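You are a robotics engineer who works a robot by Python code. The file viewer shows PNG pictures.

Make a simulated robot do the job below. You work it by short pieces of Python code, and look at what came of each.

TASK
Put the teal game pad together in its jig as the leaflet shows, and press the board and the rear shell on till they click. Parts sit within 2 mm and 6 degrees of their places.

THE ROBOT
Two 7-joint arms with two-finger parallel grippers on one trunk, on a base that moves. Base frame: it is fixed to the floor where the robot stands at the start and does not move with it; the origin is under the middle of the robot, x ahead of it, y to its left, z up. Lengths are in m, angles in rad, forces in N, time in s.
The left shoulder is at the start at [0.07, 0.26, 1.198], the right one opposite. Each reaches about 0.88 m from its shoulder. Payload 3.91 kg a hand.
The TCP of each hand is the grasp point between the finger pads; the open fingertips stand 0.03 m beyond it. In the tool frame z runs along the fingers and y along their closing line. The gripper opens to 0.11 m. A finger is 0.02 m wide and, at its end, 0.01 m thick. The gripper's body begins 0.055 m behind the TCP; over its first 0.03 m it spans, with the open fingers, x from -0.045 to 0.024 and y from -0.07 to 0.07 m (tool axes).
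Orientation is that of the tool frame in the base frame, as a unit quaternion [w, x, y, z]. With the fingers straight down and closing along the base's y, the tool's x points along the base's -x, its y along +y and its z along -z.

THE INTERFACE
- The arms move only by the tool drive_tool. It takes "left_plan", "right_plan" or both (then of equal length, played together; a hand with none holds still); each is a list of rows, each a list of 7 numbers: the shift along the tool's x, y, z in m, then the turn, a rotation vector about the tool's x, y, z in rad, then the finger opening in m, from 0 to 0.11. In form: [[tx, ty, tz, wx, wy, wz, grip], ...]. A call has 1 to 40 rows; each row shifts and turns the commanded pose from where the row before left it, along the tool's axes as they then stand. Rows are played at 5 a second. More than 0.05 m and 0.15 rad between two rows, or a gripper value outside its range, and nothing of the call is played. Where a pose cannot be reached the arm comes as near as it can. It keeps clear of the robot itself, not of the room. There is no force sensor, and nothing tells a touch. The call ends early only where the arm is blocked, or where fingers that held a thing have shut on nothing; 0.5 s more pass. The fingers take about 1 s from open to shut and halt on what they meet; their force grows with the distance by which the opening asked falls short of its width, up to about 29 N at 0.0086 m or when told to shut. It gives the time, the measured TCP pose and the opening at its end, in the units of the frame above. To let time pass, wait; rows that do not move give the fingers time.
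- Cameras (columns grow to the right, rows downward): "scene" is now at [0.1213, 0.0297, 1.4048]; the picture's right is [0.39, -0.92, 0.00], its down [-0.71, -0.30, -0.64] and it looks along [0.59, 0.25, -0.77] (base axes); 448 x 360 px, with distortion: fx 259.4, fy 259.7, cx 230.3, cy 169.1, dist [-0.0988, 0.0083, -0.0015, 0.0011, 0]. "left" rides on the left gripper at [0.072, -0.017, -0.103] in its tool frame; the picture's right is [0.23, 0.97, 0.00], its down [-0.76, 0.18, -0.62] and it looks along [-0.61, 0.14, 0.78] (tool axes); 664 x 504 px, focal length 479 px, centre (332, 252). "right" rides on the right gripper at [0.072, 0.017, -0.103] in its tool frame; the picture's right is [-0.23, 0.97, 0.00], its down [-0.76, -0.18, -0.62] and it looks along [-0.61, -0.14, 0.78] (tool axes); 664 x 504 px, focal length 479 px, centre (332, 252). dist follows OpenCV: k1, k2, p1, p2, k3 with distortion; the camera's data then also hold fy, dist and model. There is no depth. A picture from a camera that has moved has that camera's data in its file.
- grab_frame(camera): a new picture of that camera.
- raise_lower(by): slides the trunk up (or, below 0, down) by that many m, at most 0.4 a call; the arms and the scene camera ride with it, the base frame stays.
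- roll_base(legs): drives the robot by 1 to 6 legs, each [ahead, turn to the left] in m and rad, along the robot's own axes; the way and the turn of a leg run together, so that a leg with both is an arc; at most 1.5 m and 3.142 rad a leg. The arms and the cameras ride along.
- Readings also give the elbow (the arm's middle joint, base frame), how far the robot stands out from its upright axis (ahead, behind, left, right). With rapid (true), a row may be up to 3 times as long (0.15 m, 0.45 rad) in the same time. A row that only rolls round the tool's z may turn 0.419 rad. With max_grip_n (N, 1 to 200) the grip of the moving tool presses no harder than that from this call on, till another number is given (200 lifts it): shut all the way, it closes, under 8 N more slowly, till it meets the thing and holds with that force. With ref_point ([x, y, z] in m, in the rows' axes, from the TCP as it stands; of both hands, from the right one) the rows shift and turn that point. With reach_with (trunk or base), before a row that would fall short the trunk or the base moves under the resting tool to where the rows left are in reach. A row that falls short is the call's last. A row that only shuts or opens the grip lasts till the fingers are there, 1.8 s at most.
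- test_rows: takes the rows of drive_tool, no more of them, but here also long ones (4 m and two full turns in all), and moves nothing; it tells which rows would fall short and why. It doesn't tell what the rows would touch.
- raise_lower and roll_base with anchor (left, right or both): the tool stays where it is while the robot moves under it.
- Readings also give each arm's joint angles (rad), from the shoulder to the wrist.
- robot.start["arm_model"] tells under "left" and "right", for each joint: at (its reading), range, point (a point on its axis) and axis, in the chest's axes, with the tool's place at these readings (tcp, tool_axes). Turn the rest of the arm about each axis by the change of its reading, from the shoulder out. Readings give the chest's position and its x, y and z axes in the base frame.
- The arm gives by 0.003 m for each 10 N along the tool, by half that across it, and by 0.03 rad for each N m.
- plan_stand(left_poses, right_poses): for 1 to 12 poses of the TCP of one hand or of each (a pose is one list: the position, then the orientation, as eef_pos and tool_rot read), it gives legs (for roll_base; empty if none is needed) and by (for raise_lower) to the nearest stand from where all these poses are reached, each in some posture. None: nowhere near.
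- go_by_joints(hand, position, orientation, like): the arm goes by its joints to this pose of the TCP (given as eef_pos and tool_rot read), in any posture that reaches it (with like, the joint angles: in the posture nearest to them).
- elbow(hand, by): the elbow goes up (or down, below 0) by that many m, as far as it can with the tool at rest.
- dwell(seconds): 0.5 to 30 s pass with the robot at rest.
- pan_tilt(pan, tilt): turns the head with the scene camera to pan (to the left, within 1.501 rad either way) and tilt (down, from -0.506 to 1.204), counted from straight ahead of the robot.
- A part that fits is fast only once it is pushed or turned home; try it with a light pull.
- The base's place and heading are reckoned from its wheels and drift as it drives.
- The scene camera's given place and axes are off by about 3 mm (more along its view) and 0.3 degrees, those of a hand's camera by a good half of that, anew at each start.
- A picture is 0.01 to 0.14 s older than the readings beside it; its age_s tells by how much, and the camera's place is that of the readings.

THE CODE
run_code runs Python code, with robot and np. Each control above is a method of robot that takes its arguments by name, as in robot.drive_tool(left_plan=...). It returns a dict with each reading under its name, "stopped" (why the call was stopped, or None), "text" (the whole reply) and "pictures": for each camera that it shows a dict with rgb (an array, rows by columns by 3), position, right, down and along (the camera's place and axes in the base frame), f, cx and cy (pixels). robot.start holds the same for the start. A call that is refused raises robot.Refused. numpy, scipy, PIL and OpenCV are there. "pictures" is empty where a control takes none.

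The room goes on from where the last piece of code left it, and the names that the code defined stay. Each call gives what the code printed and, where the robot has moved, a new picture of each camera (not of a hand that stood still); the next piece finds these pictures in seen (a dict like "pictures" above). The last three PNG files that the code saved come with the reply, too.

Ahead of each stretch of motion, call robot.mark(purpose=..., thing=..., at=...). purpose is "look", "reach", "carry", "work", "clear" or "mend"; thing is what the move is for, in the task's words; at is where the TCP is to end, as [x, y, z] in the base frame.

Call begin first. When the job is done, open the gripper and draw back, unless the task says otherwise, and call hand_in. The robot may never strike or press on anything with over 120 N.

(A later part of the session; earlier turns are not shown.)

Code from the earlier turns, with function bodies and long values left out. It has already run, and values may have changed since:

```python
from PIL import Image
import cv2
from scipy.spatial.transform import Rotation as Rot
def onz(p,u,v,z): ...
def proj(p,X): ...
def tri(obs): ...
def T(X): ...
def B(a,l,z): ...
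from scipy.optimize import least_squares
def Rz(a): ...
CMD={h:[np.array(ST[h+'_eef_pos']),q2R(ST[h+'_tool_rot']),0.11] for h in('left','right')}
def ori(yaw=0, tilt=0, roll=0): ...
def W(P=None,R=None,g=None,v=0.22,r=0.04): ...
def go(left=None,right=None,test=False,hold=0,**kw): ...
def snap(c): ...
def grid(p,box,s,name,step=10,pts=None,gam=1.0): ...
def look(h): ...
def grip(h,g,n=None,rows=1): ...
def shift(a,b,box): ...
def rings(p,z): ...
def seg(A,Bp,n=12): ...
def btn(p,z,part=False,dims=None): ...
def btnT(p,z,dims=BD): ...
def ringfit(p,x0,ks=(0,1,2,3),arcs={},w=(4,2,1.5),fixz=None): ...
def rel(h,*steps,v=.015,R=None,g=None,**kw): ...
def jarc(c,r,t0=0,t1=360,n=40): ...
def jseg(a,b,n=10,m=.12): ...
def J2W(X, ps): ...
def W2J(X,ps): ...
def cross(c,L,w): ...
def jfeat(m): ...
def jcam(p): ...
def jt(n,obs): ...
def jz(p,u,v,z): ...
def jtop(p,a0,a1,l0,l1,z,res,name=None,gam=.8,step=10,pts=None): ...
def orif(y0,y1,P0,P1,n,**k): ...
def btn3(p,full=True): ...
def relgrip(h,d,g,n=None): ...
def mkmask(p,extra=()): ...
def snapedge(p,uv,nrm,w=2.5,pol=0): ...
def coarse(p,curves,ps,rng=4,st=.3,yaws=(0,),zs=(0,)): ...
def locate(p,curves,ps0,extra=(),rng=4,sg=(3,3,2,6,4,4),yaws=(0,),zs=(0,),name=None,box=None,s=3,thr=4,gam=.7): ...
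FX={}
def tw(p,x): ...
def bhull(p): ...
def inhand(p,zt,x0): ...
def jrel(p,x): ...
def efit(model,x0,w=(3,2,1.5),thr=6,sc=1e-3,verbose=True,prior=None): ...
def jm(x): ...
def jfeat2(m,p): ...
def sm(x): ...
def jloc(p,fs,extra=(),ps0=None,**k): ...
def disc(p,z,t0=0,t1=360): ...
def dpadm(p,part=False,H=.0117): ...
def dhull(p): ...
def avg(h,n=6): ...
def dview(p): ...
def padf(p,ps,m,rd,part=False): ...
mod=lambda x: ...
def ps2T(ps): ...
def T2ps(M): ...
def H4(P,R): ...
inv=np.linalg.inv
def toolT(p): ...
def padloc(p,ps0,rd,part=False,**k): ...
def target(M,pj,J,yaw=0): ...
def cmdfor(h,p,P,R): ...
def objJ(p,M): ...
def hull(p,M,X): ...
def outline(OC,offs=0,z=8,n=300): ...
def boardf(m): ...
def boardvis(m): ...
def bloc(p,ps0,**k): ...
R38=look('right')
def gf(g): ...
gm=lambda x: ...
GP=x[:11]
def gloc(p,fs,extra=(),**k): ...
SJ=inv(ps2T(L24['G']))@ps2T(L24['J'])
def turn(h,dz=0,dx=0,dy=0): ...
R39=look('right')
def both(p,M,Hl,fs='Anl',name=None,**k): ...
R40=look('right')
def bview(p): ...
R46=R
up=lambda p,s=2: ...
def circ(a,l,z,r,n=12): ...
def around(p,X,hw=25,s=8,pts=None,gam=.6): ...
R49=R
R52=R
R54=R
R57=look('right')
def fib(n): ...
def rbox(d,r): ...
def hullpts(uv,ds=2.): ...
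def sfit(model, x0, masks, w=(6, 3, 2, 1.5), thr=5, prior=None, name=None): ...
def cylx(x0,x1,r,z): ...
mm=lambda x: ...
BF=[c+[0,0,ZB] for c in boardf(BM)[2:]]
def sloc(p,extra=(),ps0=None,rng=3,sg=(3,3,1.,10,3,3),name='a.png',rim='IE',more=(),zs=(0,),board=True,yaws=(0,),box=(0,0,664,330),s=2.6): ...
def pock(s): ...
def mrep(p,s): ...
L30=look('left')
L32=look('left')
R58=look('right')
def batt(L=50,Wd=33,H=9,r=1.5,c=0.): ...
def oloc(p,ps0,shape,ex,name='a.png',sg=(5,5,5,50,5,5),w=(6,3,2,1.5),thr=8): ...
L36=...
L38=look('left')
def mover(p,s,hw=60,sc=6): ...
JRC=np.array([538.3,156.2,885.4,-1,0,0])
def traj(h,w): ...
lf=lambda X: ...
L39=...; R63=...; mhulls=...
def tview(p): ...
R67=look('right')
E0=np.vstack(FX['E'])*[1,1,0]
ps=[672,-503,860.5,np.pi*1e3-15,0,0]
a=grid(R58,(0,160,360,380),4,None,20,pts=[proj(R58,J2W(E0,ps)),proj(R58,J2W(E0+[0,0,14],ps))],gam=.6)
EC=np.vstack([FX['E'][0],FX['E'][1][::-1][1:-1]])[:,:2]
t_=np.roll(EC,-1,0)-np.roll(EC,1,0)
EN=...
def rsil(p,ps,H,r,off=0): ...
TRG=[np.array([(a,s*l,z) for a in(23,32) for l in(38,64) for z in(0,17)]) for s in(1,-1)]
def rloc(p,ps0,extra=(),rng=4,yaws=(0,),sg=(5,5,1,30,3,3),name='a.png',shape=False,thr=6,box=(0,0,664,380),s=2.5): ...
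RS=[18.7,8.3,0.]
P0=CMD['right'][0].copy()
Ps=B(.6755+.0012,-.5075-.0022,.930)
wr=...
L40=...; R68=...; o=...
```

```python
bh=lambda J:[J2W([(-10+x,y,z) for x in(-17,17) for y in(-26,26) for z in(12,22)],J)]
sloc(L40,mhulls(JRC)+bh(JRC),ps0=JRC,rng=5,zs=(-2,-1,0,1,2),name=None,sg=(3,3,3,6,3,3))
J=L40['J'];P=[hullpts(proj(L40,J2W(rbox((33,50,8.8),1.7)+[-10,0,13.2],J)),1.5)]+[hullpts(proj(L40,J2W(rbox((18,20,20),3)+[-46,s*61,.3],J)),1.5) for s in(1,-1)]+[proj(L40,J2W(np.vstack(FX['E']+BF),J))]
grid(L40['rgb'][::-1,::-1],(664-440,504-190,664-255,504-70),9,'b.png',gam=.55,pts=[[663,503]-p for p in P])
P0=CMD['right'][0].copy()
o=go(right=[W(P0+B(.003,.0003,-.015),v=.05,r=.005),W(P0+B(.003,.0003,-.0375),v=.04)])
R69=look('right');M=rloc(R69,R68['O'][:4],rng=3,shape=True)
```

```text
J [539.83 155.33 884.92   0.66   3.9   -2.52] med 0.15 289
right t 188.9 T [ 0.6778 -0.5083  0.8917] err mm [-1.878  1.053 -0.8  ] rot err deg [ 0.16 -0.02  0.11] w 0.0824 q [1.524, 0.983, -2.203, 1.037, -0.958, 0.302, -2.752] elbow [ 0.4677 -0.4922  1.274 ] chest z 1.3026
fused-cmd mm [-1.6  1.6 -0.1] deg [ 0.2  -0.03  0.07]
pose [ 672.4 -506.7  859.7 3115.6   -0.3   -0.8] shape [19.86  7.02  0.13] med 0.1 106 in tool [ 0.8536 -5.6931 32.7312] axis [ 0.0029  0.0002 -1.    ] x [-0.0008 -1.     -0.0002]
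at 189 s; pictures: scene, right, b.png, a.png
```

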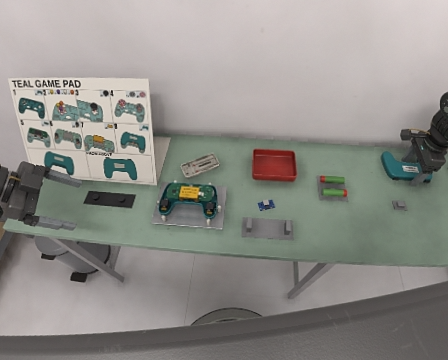

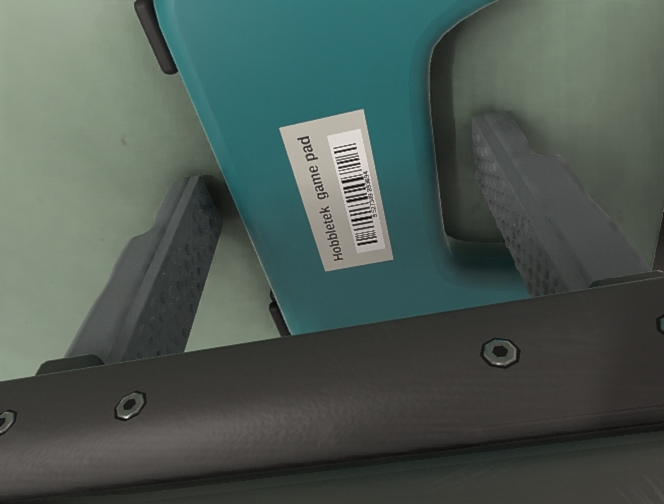

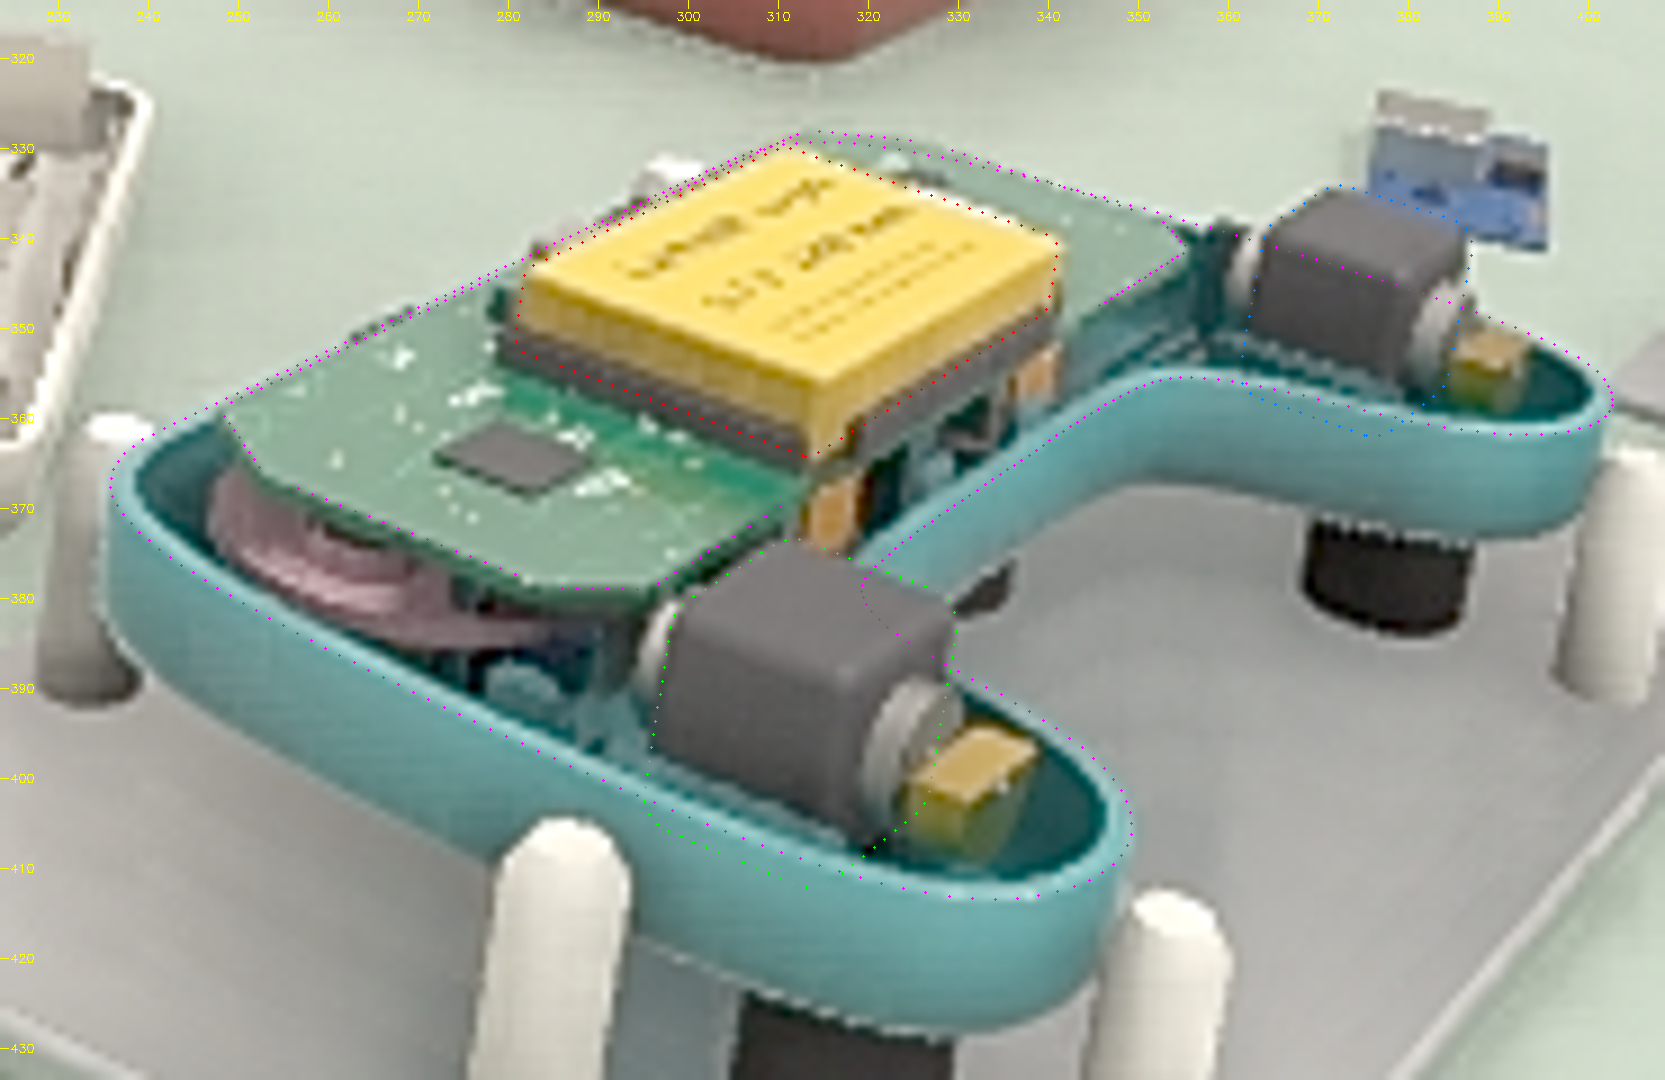

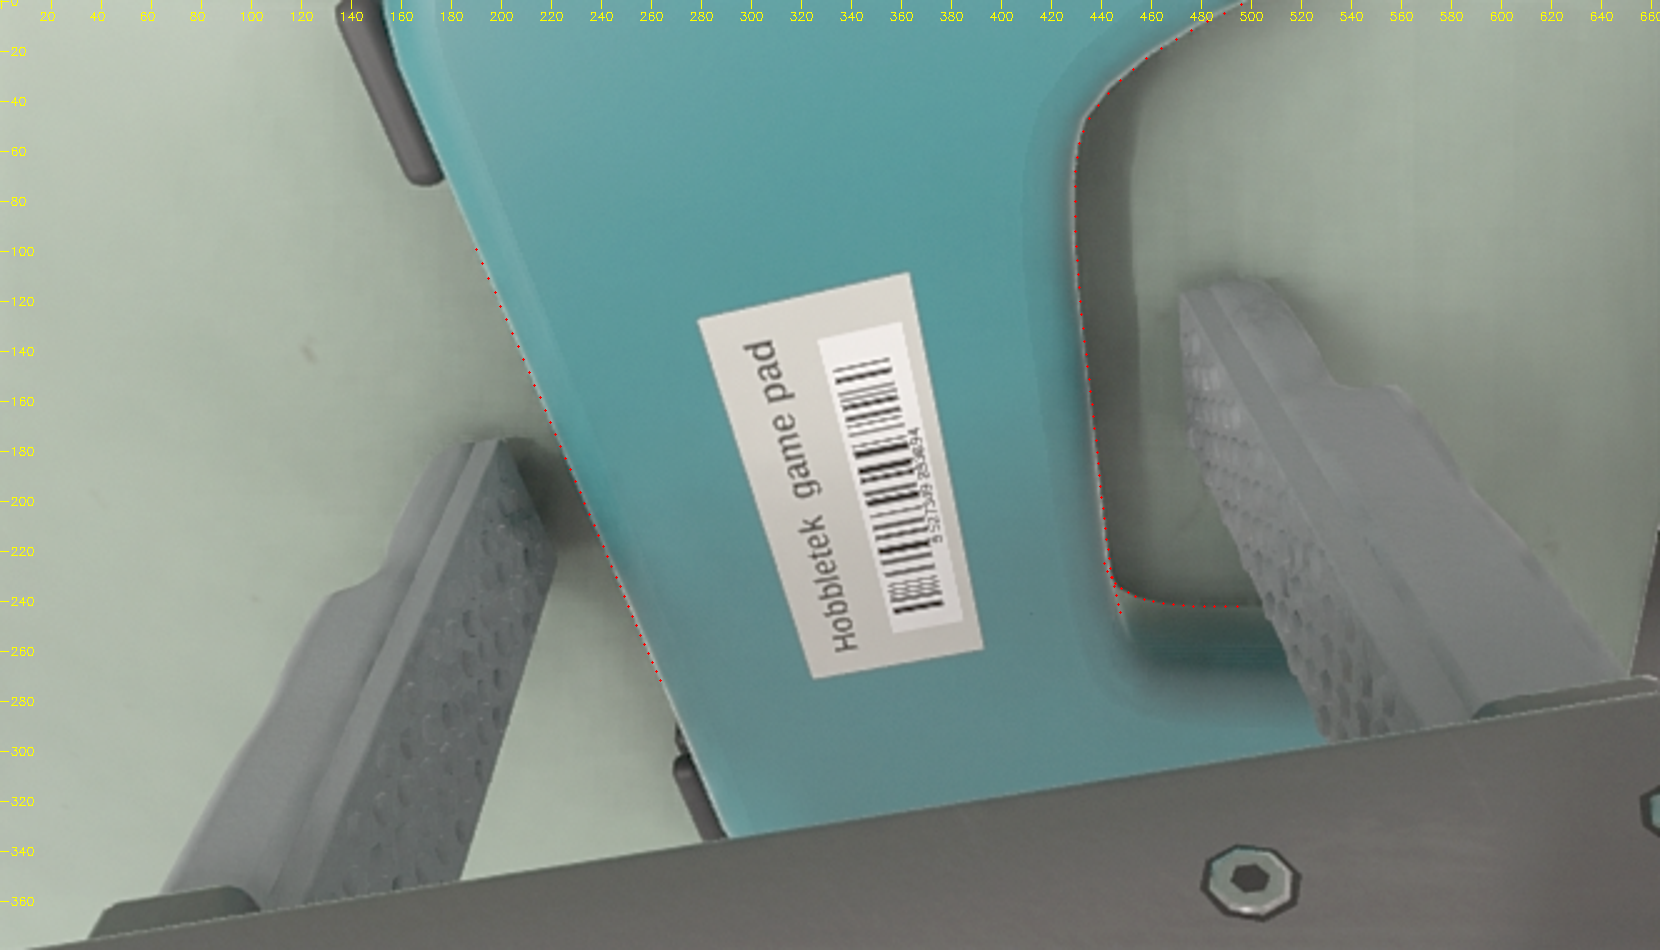

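```python
grip('right',0,n=18);R70=look('right')
RS=[19,6.7,0.15];M=rloc(R70,R69['O'][:4],rng=2,name=None)
for p,cs in((R69,[(278,127),(363,108),(392.5,259.5),(324,271)]),(R68,[(300.5,76.5),(369,60),(393.5,194),(335.5,205.5)])):
    q=dict(p);q['J']=p['O'];print([jz(q,u,v,19).round(1) for u,v in cs])
def labl(m,H):a0,a1,l=m;return [jseg((a0,-l,H),(a0,l,H),24,.04),jseg((a1,-l,H),(a1,l,H),24,.04),jseg((a0,l,H),(a1,l,H),14,.06),jseg((a0,-l,H),(a1,-l,H),14,.06)]
q=dict(R69);q['J']=R69['O'];C=np.array([jz(q,u,v,19) for u,v in [(278,127),(363,108),(392.5,259.5),(324,271)]])
LB=[C[[0,3],0].mean(),C[[1,2],0].mean(),abs(C[:,1]).mean()]
PS=[R58,R68,R69,R70];QS=[]
for p in PS:q=dict(p);q['mask']=mkmask(p,[J2W(t,p['O']) for t in TRG]);QS.append(q)
dps=lambda ps,x:T2ps(ps2T(ps)@H4(np.array(x[:3])*1e-3,Rot.from_rotvec(np.array([x[4],x[5],x[3]])*1e-3).as_matrix()))
O0=[np.r_[p['O'][:4],0,0] for p in PS]
def mod(x):
    out=[];sh=np.array(RS)+x[:3];lb=np.array(LB)+x[3:6]
    for i,q in enumerate(QS):
        ps=dps(O0[i],x[6+6*i:12+6*i]);out.append((q,J2W(rsil(q,ps,*sh),ps)))
        out+=[(q,J2W(c,ps)) for c in labl(lb,sh[0]+.1)]
    return out
x=efit(mod,np.zeros(30),w=(3,2,1.5,1.5),thr=6,sc=1,prior=lambda y:y/np.r_[5,3,.5,9,9,9,[5,5,1,30,3,3]*4]*.4,verbose=False)
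print(efit.med,efit.n,np.array(RS)+x[:3],np.array(LB)+x[3:6])
for i,p in enumerate(PS):
    ps=dps(O0[i],x[6+6*i:12+6*i]);M=inv(toolT(p))@ps2T(ps);print(ps.round(1),M[:3,3]*1e3,M[:3,2],M[:3,0])
MS=M;RS=list(np.array(RS)+x[:3]);LB=list(np.array(LB)+x[3:6])
```

```text
right t 190.2 T [ 0.6776 -0.5082  0.892 ] err mm [-2.1385  1.2323 -0.5   ] rot err deg [ 0.25  0.04 -0.14] w 0.0593 q [1.524, 0.983, -2.201, 1.038, -0.96, 0.3, -2.749] elbow [ 0.4677 -0.4922  1.274 ] chest z 1.3026
fused-cmd mm [-2.2  1.3  0.2] deg [ 0.26  0.02 -0.12]
pose [ 672.6 -508.1  860.3 3126.8   -0.1   -1. ] shape [19.    6.7   0.15] med 0.17 43 in tool [-0.2629 -4.8945 32.3661] axis [ 0.0039 -0.0005 -1.    ] x [-0.0152 -0.9999  0.0004]
[array([  4.2, -25.1,  19. ]), array([-18. , -25.1,  19. ]), array([-17.8,  25.1,  19. ]), array([ 4.3, 24.8, 19. ])]
[array([  4.1, -25. ,  19. ]), array([-18. , -25.1,  19. ]), array([-18.2,  24.7,  19. ]), array([ 4. , 24.8, 19. ])]
0.1 640 [18.1176  7.1371  0.4271] [  4.0164 -18.1049  25.1021]
[ 672.6 -506.7  858.5 3111.    -2.8    4.6] [-87.4959 -83.3054  95.209 ] [-0.0024  0.0037 -1.    ] [0.4361 0.8999 0.0023]
[ 672.3 -506.3  859.4 3116.6   -4.5   -8.1] [ 0.1105 -1.9981 70.4065] [-0.0004 -0.0025 -1.    ] [-0.0001 -1.      0.0025]
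[ 672.3 -506.7  860.2 3115.     3.5   -7.4] [ 0.7995 -5.8696 32.1749] [-0.0013  0.0027 -1.    ] [-0.0001 -1.     -0.0027]
[ 672.2 -507.5  860.5 3115.7    0.2   -7.2] [ 0.2997 -5.2669 32.1977] [-0.0001 -0.0003 -1.    ] [-0.0042 -1.      0.0003]
at 190 s; pictures: scene, right
```

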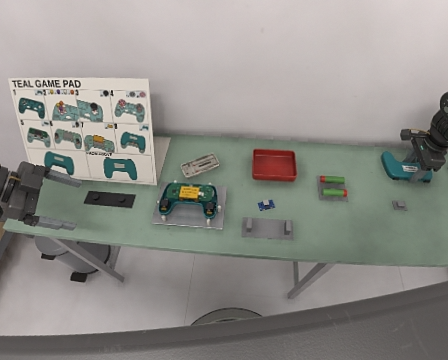

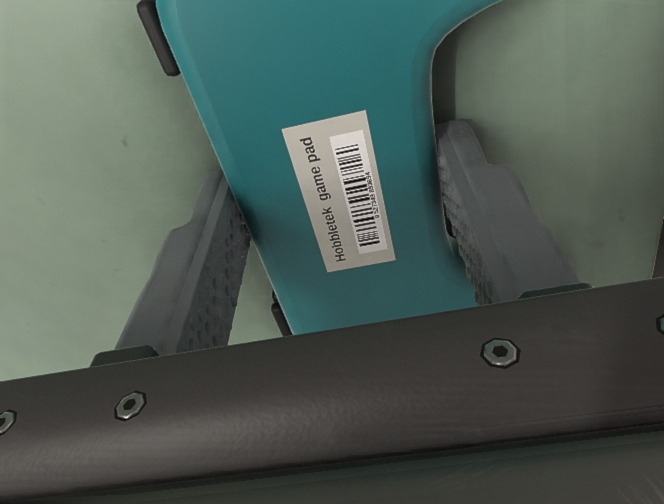

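```python
JRC=np.array([538.6,156.0,885.3,-1,0,0])
Pt,Rt=target(MS,(0,0,28),JRC,0);Pt=Pt+B(.0008,-.002,-.0003)
P0=CMD['right'][0].copy()
wr=[W(P0+B(0,0,.035),None,0,v=.1,r=.015),W(B(.61,-.46,.98),ori(258),0,v=.18),W(B(.55,-.19,.995),ori(178),0),W(Pt+B(0,-.03,.04),ori(91),0,r=.03),W(Pt,Rt,0,v=.06)]
o=go(right=wr,test=True)
b=traj('right',wr);print(max(x[:,0].max() for x in b))
if 'every row' in o['text']:
    robot.mark(purpose='carry',thing='rear shell',at=(Pt-B(0,0,.02)).tolist())
    o=go(right=wr);R71=look('right');L41=look('left');print(shift(R70,R71,(275,105,400,275)))
    Image.fromarray(up(R71)).save('a.png')
    grid(L41['rgb'][::-1,::-1],(664-440,504-215,664-250,504-70),8,'b.png',gam=.55)
```

```text
31 rows: every row is in reach
0.7503428273821905
right t 196.8 T [0.5329 0.1561 0.9454] err mm [-1.2462  1.7832  0.2036] rot err deg [ 0.54 -0.15  0.12] w 0.0593 q [1.59, -0.208, -1.986, 1.306, -1.162, 0.124, 1.742] elbow [ 0.5177 -0.0646  1.2993] chest z 1.3043
fused-cmd mm [-0.7  1.7  0.8] deg [ 0.46 -0.12  0.16]
fused-cmd mm [ 0.6 -0.5 -0.5] deg [-0.04  0.2   0.16]
(array([-0.0882, -0.4404], dtype=float32), 0.963)
at 197 s; pictures: scene, right, a.png, b.png
```

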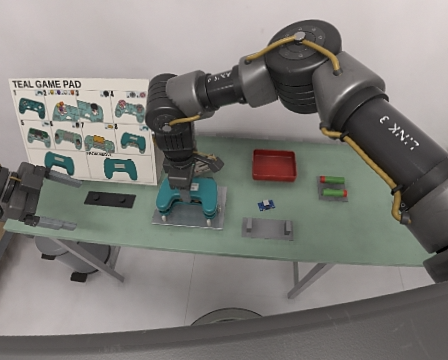

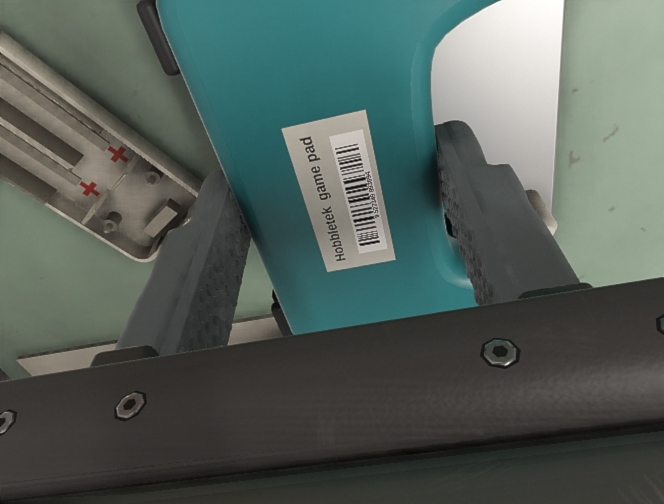

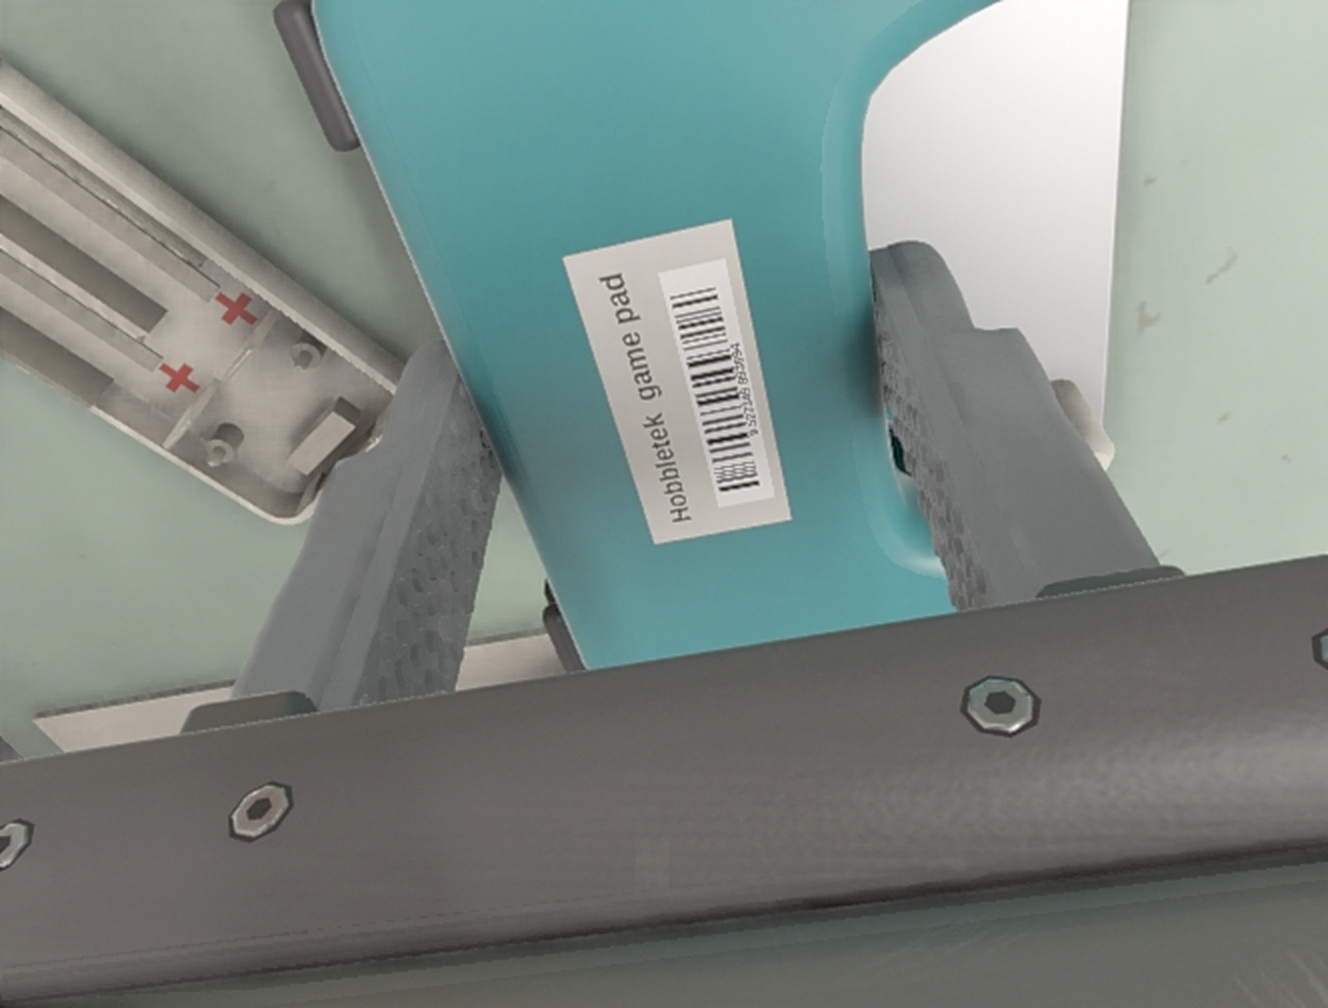

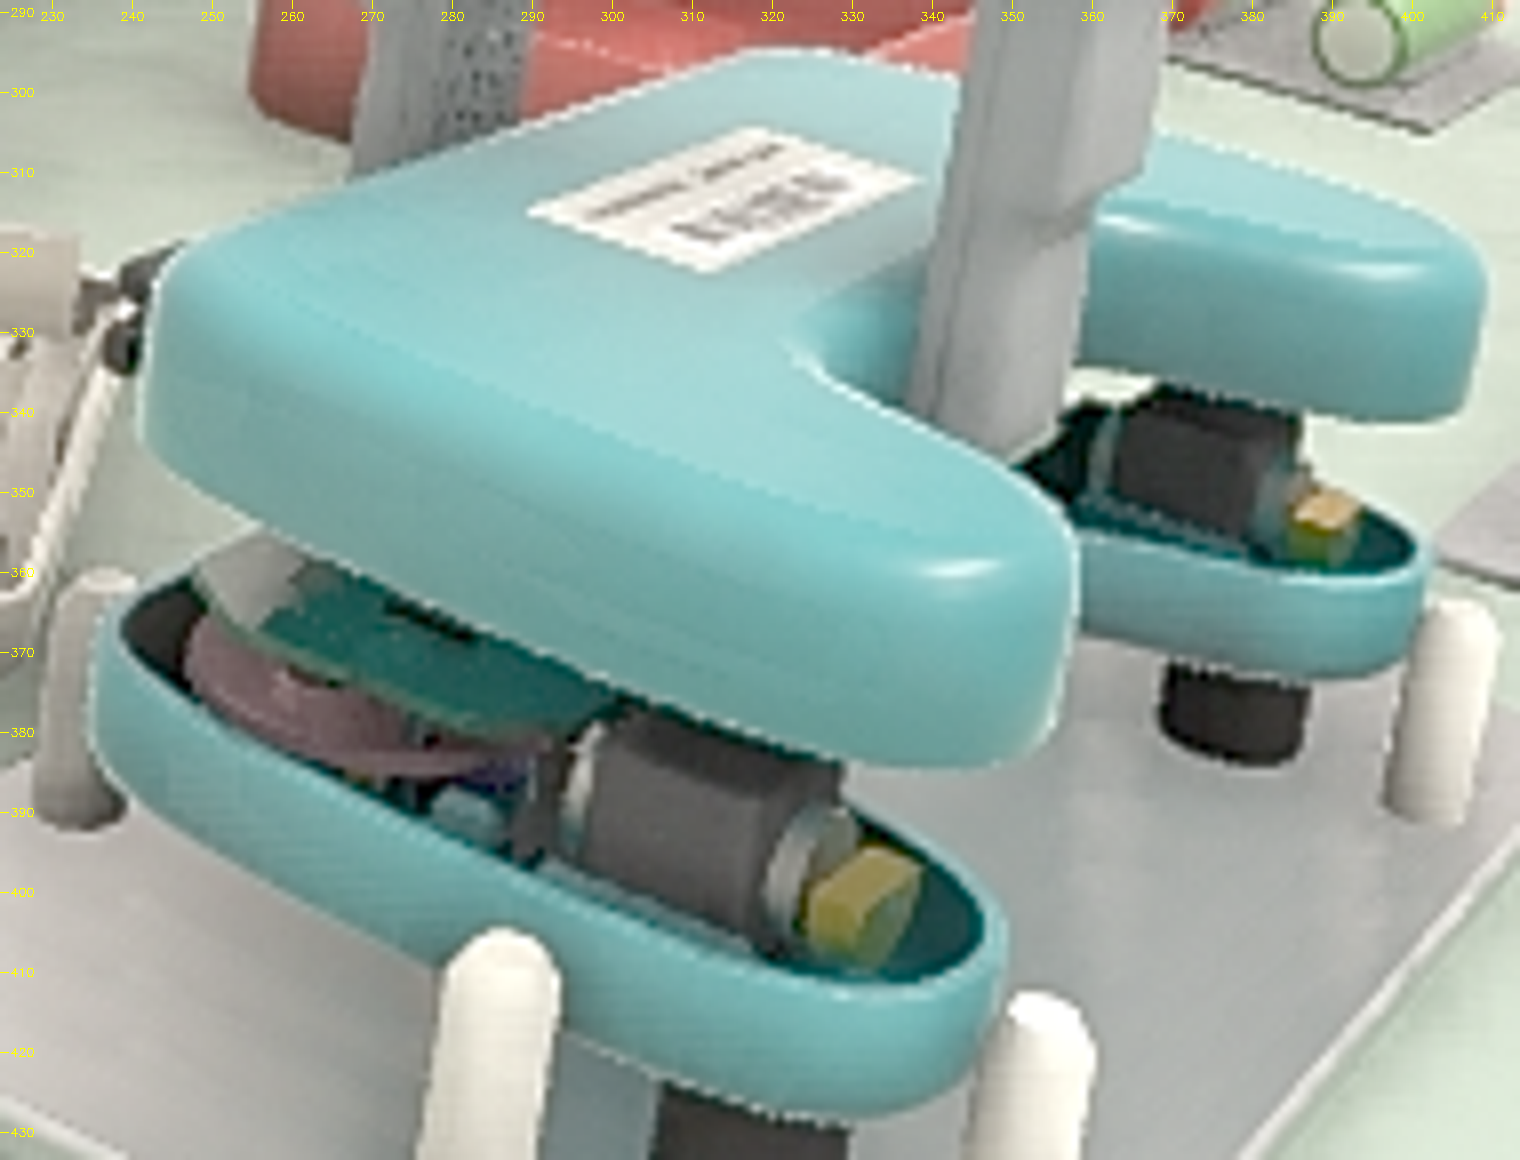

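```python
print(GP)
def rel6(A,Bm):
    G=inv(A)@Bm;return np.r_[G[:3,3]*1e3,np.degrees(Rot.from_matrix(G[:3,:3]).as_rotvec())].round(2)
print('old',rel6(np.eye(4),SJ))
for n,p,fs in(('R67',R67,'AVnf'),('R63',R63,'AVnf'),('L38',L38,'ABnl'),('L36',L36,'UABnl'),('L32',L32,'Bnr'),('L30',L30,'VBnr')):
    J=p['J'];ex=[J2W(np.vstack([FX['E'][k][60:125],FX['E'][k][60:125]-[0,0,12]]),J) for k in(0,1)]+[J2W([(a,l,z) for a in(25,-35) for l in(-62,62) for z in(-4,13)],J)]
    p['G']=locate(p,[c for f in fs for c in gf(GP)[f]],J,ex,rng=1.5,sg=(3,3,.15,10,.3,.3));print(n,efit.med,efit.n,rel6(ps2T(p['G']),ps2T(J)))
for k in range(36,57):
    p=globals()['R%d'%k];print(k,T(p['tcp']).round(4),'G' in p)
```

```text
[ 30.4036  49.8142 -38.9558  83.4298 -79.8942  59.7598   5.4346 -90.789   40.9797  97.1172 -20.8413]
old [-0.09 -0.23  0.17  0.04  0.04 -0.53]
pose [540.63 155.9  885.38   5.75   3.55   9.05]
R67 0.18 63 [-1.4  -0.11 -0.26  0.    0.   -0.51]
pose [539.25 156.95 885.01   2.33   8.28   5.68]
R63 0.14 75 [-1.32  0.12 -0.46  0.   -0.   -0.35]
pose [538.96 155.82 884.72  -0.43  -2.46  -5.62]
L38 0.23 77 [-0.37  0.1   0.07 -0.   -0.   -0.18]
pose [538.82 156.03 884.91  -1.    -1.59  -4.4 ]
L36 0.16 95 [-0.4   0.29  0.14 -0.01 -0.   -0.12]
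pose [539.17 155.92 883.63   2.58  -1.01  -3.47]
L32 0.16 63 [-0.32 -0.15  0.12 -0.    0.   -0.25]
pose [538.6  155.33 883.99  -0.11   0.98  -1.36]
L30 0.11 60 [-0.62  0.49 -0.06 -0.   -0.   -0.12]
36 [ 0.461  -0.0597  0.9225] False
37 [ 0.4606 -0.0595  0.9224] False
38 [0.5335 0.1538 0.9668] True
39 [0.5335 0.1545 0.9421] True
40 [0.5336 0.1536 0.9329] True
41 [0.533  0.1555 0.9273] True
42 [0.5325 0.1553 0.9267] True
43 [0.5328 0.1556 0.9296] True
44 [0.5327 0.1555 0.9314] True
45 [0.5332 0.1555 0.9326] True
46 [0.5329 0.1551 0.9269] True
47 [0.534  0.1554 0.9276] True
48 [0.5336 0.155  0.93  ] True
49 [0.5331 0.1545 0.9341] True
50 [0.5345 0.1555 0.9279] True
51 [0.5342 0.1548 0.9285] False
52 [0.5307 0.156  0.9379] True
53 [0.5306 0.1556 0.9282] True
54 [0.5324 0.1552 0.9272] True
55 [0.5325 0.1556 0.928 ] False
56 [0.5333 0.1547 0.9306] True
at 197 s; pictures: none, as the robot has not moved
```

```python
gloc(R57,'APQnlf',zs=(-1.5,0,1.5),sg=(3,3,3,6,5,5));G=R57['G']
sloc(R57,(),ps0=np.r_[G[:2],G[2]+.1,G[3]-3,G[4:]],sg=(3,3,.15,10,.3,.3),name=None,rng=1.5);print(rel6(ps2T(G),ps2T(R57['J'])))
SJ2=inv(ps2T(G))@ps2T(R57['J'])@H4(np.array([.2,-.25,0])*1e-3,Rz(-.001))
def gcam(p):q=dict(p);q['J']=p['G'];return jcam(q)
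def gray(p):
    g=cv2.cvtColor(p['rgb'],cv2.COLOR_RGB2GRAY).astype(np.float32);g=g/cv2.GaussianBlur(g,(0,0),8);return np.clip(g*128,0,255).astype(np.uint8)
def lk(a,b,uv,guess):
    o,st,er=cv2.calcOpticalFlowPyrLK(gray(a),gray(b),np.float32(uv).reshape(-1,1,2),np.float32(guess).reshape(-1,1,2).copy(),winSize=(13,13),maxLevel=1,flags=cv2.OPTFLOW_USE_INITIAL_FLOW,criteria=(3,50,.002))
    return o.reshape(-1,2),(st.ravel()==1),er.ravel()
m=np.zeros((504,664),np.uint8);cv2.fillPoly(m,[np.array([(8,30),(175,165),(140,265),(8,200)]),np.array([(572,10),(655,10),(655,260),(572,260)]),np.array([(8,345),(70,340),(70,358),(8,368)])],1)
uv=cv2.goodFeaturesToTrack(gray(R39),90,.004,7,mask=m).reshape(-1,2)
X0=np.array([onz(gcam(R39),u,v,-20 if u<300 and v<300 else -25) for u,v in uv])
VW=[R38,R40,R46,R49,R52,R54,R57];tr=[lk(R39,p,uv,proj(gcam(p),X0)) for p in VW];LM=[];LU=[]
for i in range(len(uv)):
    ob=[(gcam(R39),*uv[i])]+[(gcam(p),*t[0][i]) for p,t in zip(VW,tr) if t[1][i]]
    X,e=tri(ob)
    if len(ob)>=7 and np.max(e)<.9 and -30<X[2]<-2:LM.append(onz(gcam(R39),*uv[i],X[2]));LU.append(uv[i])
LM=np.array(LM);LU=np.array(LU);print(len(LM),(LU[:,0]>400).sum(),np.round(LM[:,2]))
def gtrack(p):
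    x=np.array(R39['G'],float);ed=jseg((GP[7],-45,GP[10]),(GP[7],30,GP[10]),30,0)
    u39=proj(R39,J2W(ed,R39['G']));e39,_=snapedge(R39,u39,np.tile([1.,0],(30,1)),2,0);b39=np.median((e39-u39)[:,0])
    for it in range(3):
        o,ok,er=lk(R39,p,LU,proj(p,J2W(LM,x)));e,g=snapedge(p,proj(p,J2W(ed,x)),np.tile([1.,0],(30,1)),3,0);okk=(g>5)&(e[:,1]>3)
        res=lambda y:np.r_[(proj(p,J2W(LM,y))-o)[ok].ravel(),((proj(p,J2W(ed,y))-e)[:,0]+b39)[okk]]
        x=least_squares(lambda y:np.r_[res(y),(y-R39['G'])/[3,3,1,5,2,2]*.3],x,loss='cauchy',f_scale=.3).x
    p['G']=x;p['J']=T2ps(ps2T(x)@SJ2);print('G',x.round(2),'med',np.median(abs(res(x))).round(2),ok.sum())
gtrack(R71);print(objJ(R71,MS))
G46=R46['G'].copy();gtrack(R46);print(G46.round(2));R46['G']=G46
def side(L,ps,name='b.png'):
    J0=L40['J'];rs=[J2W(np.vstack([np.c_[EC[i],np.full(len(EC[i]),z)] for z in(0,16)]),ps) for i in(slice(0,125),slice(193,318))]+[J2W([(a,l,z) for a in(25,-35) for l in(-62,62) for z in(0,16)],ps)]
    sloc(L,mhulls(J0)+bh(J0)+rs,ps0=J0,rng=1.5,name=None,sg=(3,3,.2,4,.5,.5))
    rloc(L,ps,[J2W([(a,l,z) for a in(s,s+15) for l in(-11,11) for z in(1,70)],ps) for s in(-50,)],rng=2,sg=(3,3,.3,10,4,4),name=name,box=(235,70,440,225),s=7)
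    print('side: rear in front',rel6(ps2T(L['J']),ps2T(L['O'])))
side(L41,T2ps(ps2T(L40['J'])@inv(ps2T(R71['J']))@toolT(R71)@MS))
```

```text
pose [538.01 156.08 885.15   3.89  -0.39   3.7 ]
 med 0.09 93
J [537.54 156.6  885.47   0.56  -0.56   3.76] med 0.25 262
[-0.47  0.52  0.32 -0.01  0.   -0.19]
14 4 [-13. -16. -16. -13. -19. -13. -13. -13. -26. -27. -27. -14. -14. -28.]
G [539.1  156.45 885.15   2.56  -2.09   0.56] med 0.1 14
(array([-0.129 , -0.81  , 28.3153]), array([ 0.5907, -0.1506,  0.1995]))
G [538.38 155.55 884.25   1.84  -1.24   0.72] med 0.11 14
[538.51 155.55 884.42   2.49  -4.91   1.65]
J [540.06 156.46 884.83   1.23   3.64  -2.72] med 0.2 169
pose [540.2 155.2 913.2   2.8  12.2 -12.7] shape [18.12  7.14  0.43] med 0.19 176 in tool [-124.2869   52.168   268.0308] axis [-0.6747 -0.0194 -0.7379] x [-0.2282  0.9562  0.1835]
side: rear in front [ 0.25 -1.15 28.42  0.49 -0.57  0.09]
at 197 s; pictures: b.png
```

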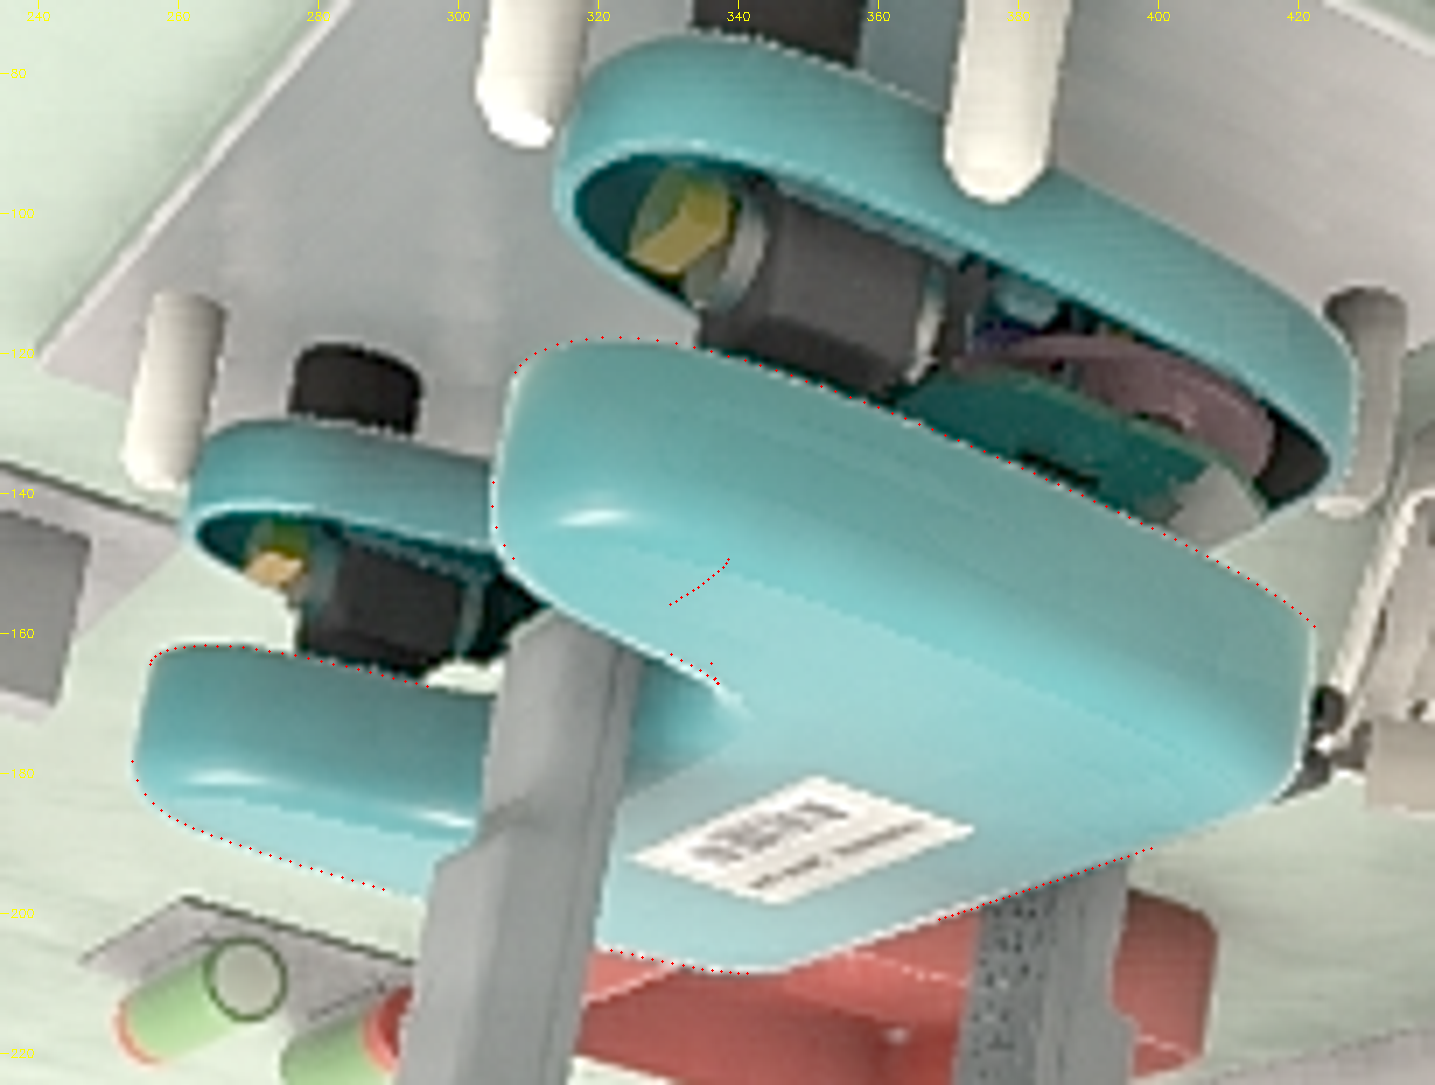

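```python
o=rel('right',(0.15,1.0,-5),(0,0,-10.3),v=.025,hold=1,R=turn('right',-.15,-.45,.3))
R72=look('right');L42=look('left');gtrack(R72);print(objJ(R72,MS),shift(R71,R72,(275,105,400,275)))
side(L42,T2ps(ps2T(L40['J'])@inv(ps2T(R72['J']))@toolT(R72)@MS))
```

```text
right t 198.2 T [0.5333 0.157  0.931 ] err mm [-1.0225  1.7162  1.1036] rot err deg [0.17 0.08 0.02] w 0.0593 q [1.56, -0.225, -2.005, 1.257, -1.155, 0.126, 1.724] elbow [ 0.5137 -0.0568  1.2867] chest z 1.3043
fused-cmd mm [-0.9  2.   1.2] deg [ 0.2   0.05 -0.04]
fused-cmd mm [ 0.6 -0.5 -0.4] deg [-0.08  0.24  0.14]
G [538.75 156.04 884.84   4.58  -3.09   0.18] med 0.11 14
(array([-0.0509,  0.5299, 13.7603]), array([-0.0681,  0.3338, -0.2591])) (array([-0.0307,  0.011 ], dtype=float32), 0.999)
J [539.77 155.92 884.94   1.09   3.72  -2.42] med 0.32 135
pose [539.8 156.6 898.7  -5.4   3.3  -3.9] shape [18.12  7.14  0.43] med 0.17 176 in tool [-113.3005   52.4891  277.9096] axis [-0.6707 -0.0092 -0.7417] x [-0.2283  0.9539  0.1946]
side: rear in front [ 0.04  0.73 13.71 -0.03 -0.08 -0.37]
at 198 s; pictures: scene, right, b.png
```

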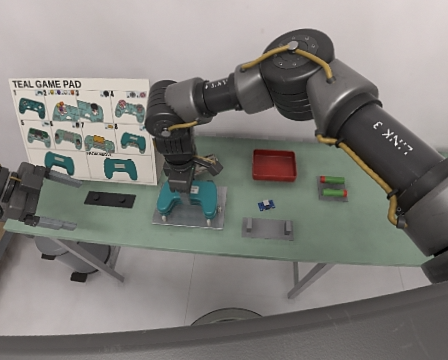

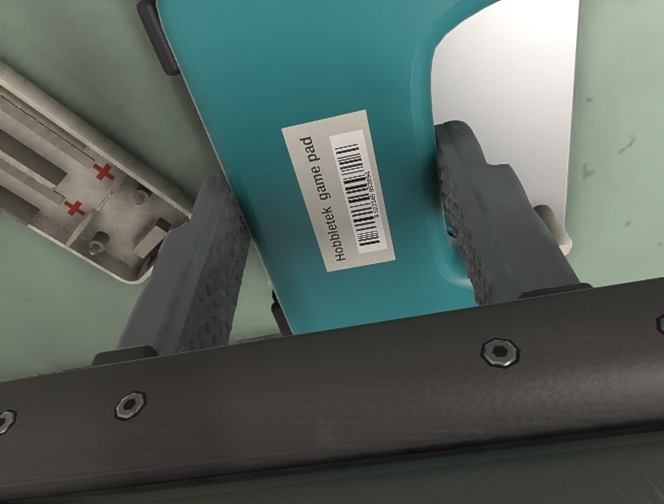

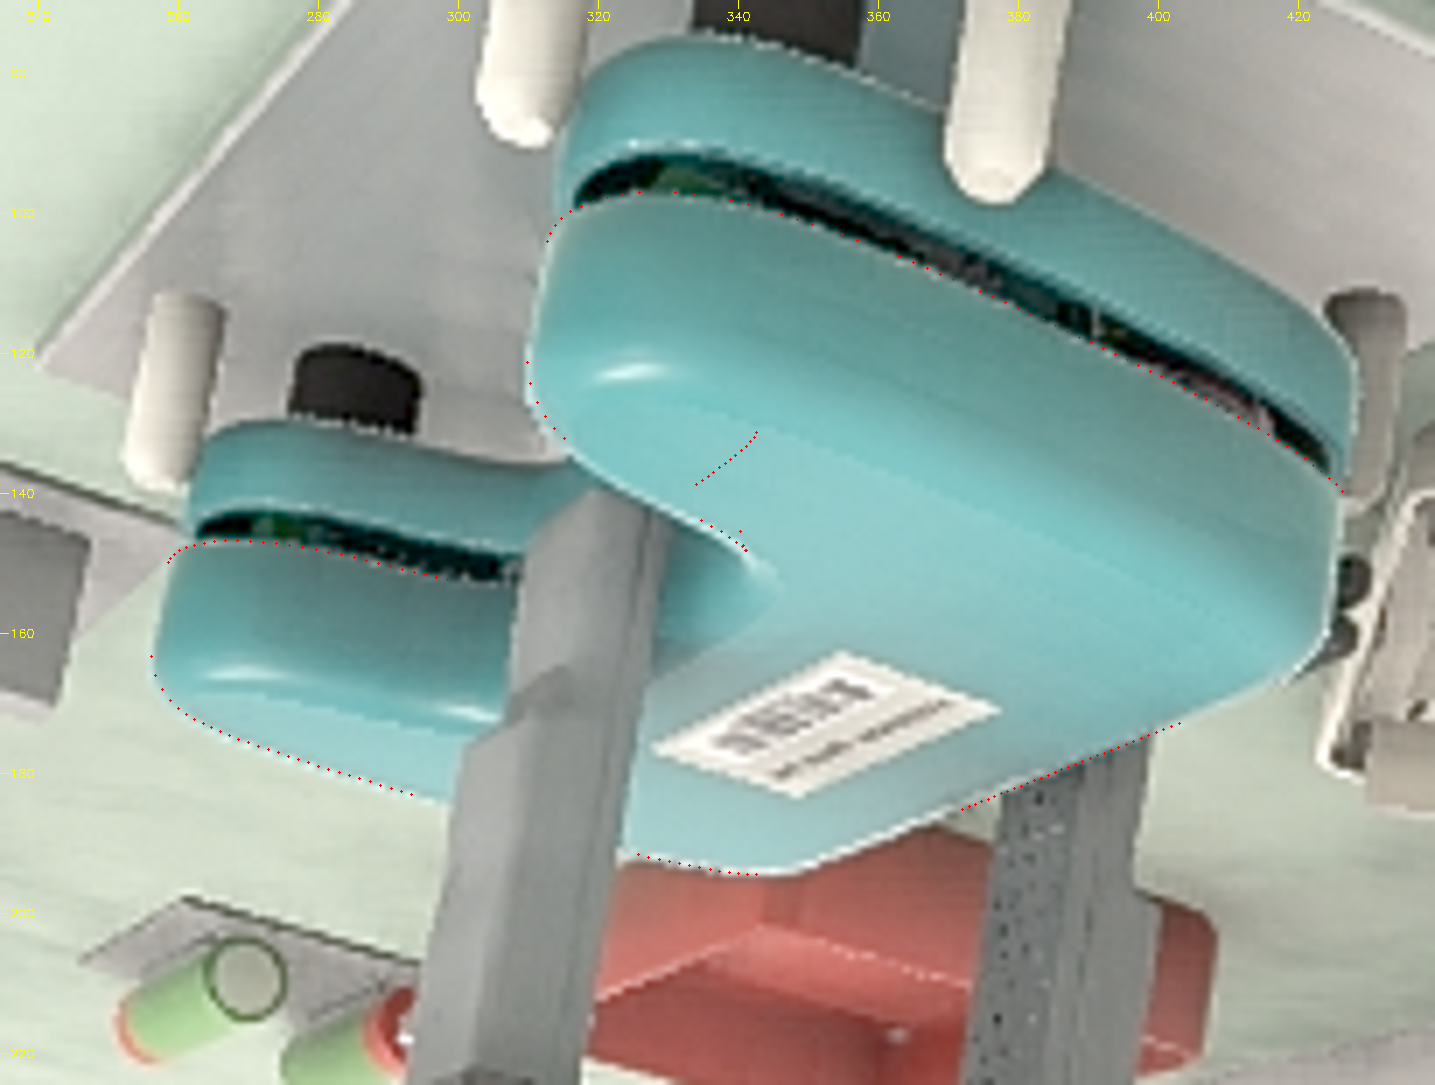

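```python
o=rel('right',(0,-0.4,-2),(0,0,-4.2),v=.012,hold=1,R=turn('right',.2))
R73=look('right');L43=look('left');gtrack(R73);print(objJ(R73,MS),shift(R71,R73,(275,105,400,275)))
def sv(L,name='b.png'):return grid(L['rgb'][::-1,::-1],(664-440,504-205,664-245,504-60),8,name,gam=.7)
ps=T2ps(ps2T(L40['J'])@inv(ps2T(R73['J']))@toolT(R73)@MS)
rloc(L43,ps,[J2W([(a,l,z) for a in(-50,-35) for l in(-11,11) for z in(1,70)],ps)],rng=1,sg=(3,3,.3,10,4,4),name=None);print(rel6(ps2T(L42['J']),ps2T(L43['O'])));sv(L43)
```

```text
right t 199.5 T [0.5329 0.1576 0.9252] err mm [-1.3918  2.6392  1.5036] rot err deg [ 0.12 -0.24 -0.18] w 0.0593 q [1.552, -0.229, -2.012, 1.251, -1.152, 0.117, 1.723] elbow [ 0.512  -0.06    1.2846] chest z 1.3043
fused-cmd mm [-1.4  2.6  1.8] deg [ 0.16 -0.19 -0.25]
fused-cmd mm [ 0.7 -0.5 -0.6] deg [-0.09  0.25  0.14]
G [538.3  156.32 883.89   4.14  -2.82   0.69] med 0.11 14
(array([0.0697, 0.4068, 9.0983]), array([-0.1162,  0.0716, -0.2427])) (array([-0.0788,  0.0197], dtype=float32), 0.999)
pose [539.7 157.1 894.1  -1.8   3.9  -7.5] shape [18.12  7.14  0.43] med 0.27 182 in tool [-110.038    52.4564  280.7794] axis [-0.6703 -0.0129 -0.742 ] x [-0.2282  0.955   0.1895]
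[-0.01  1.22  9.19  0.01 -0.29 -0.16]
at 199 s; pictures: scene, right, b.png
```

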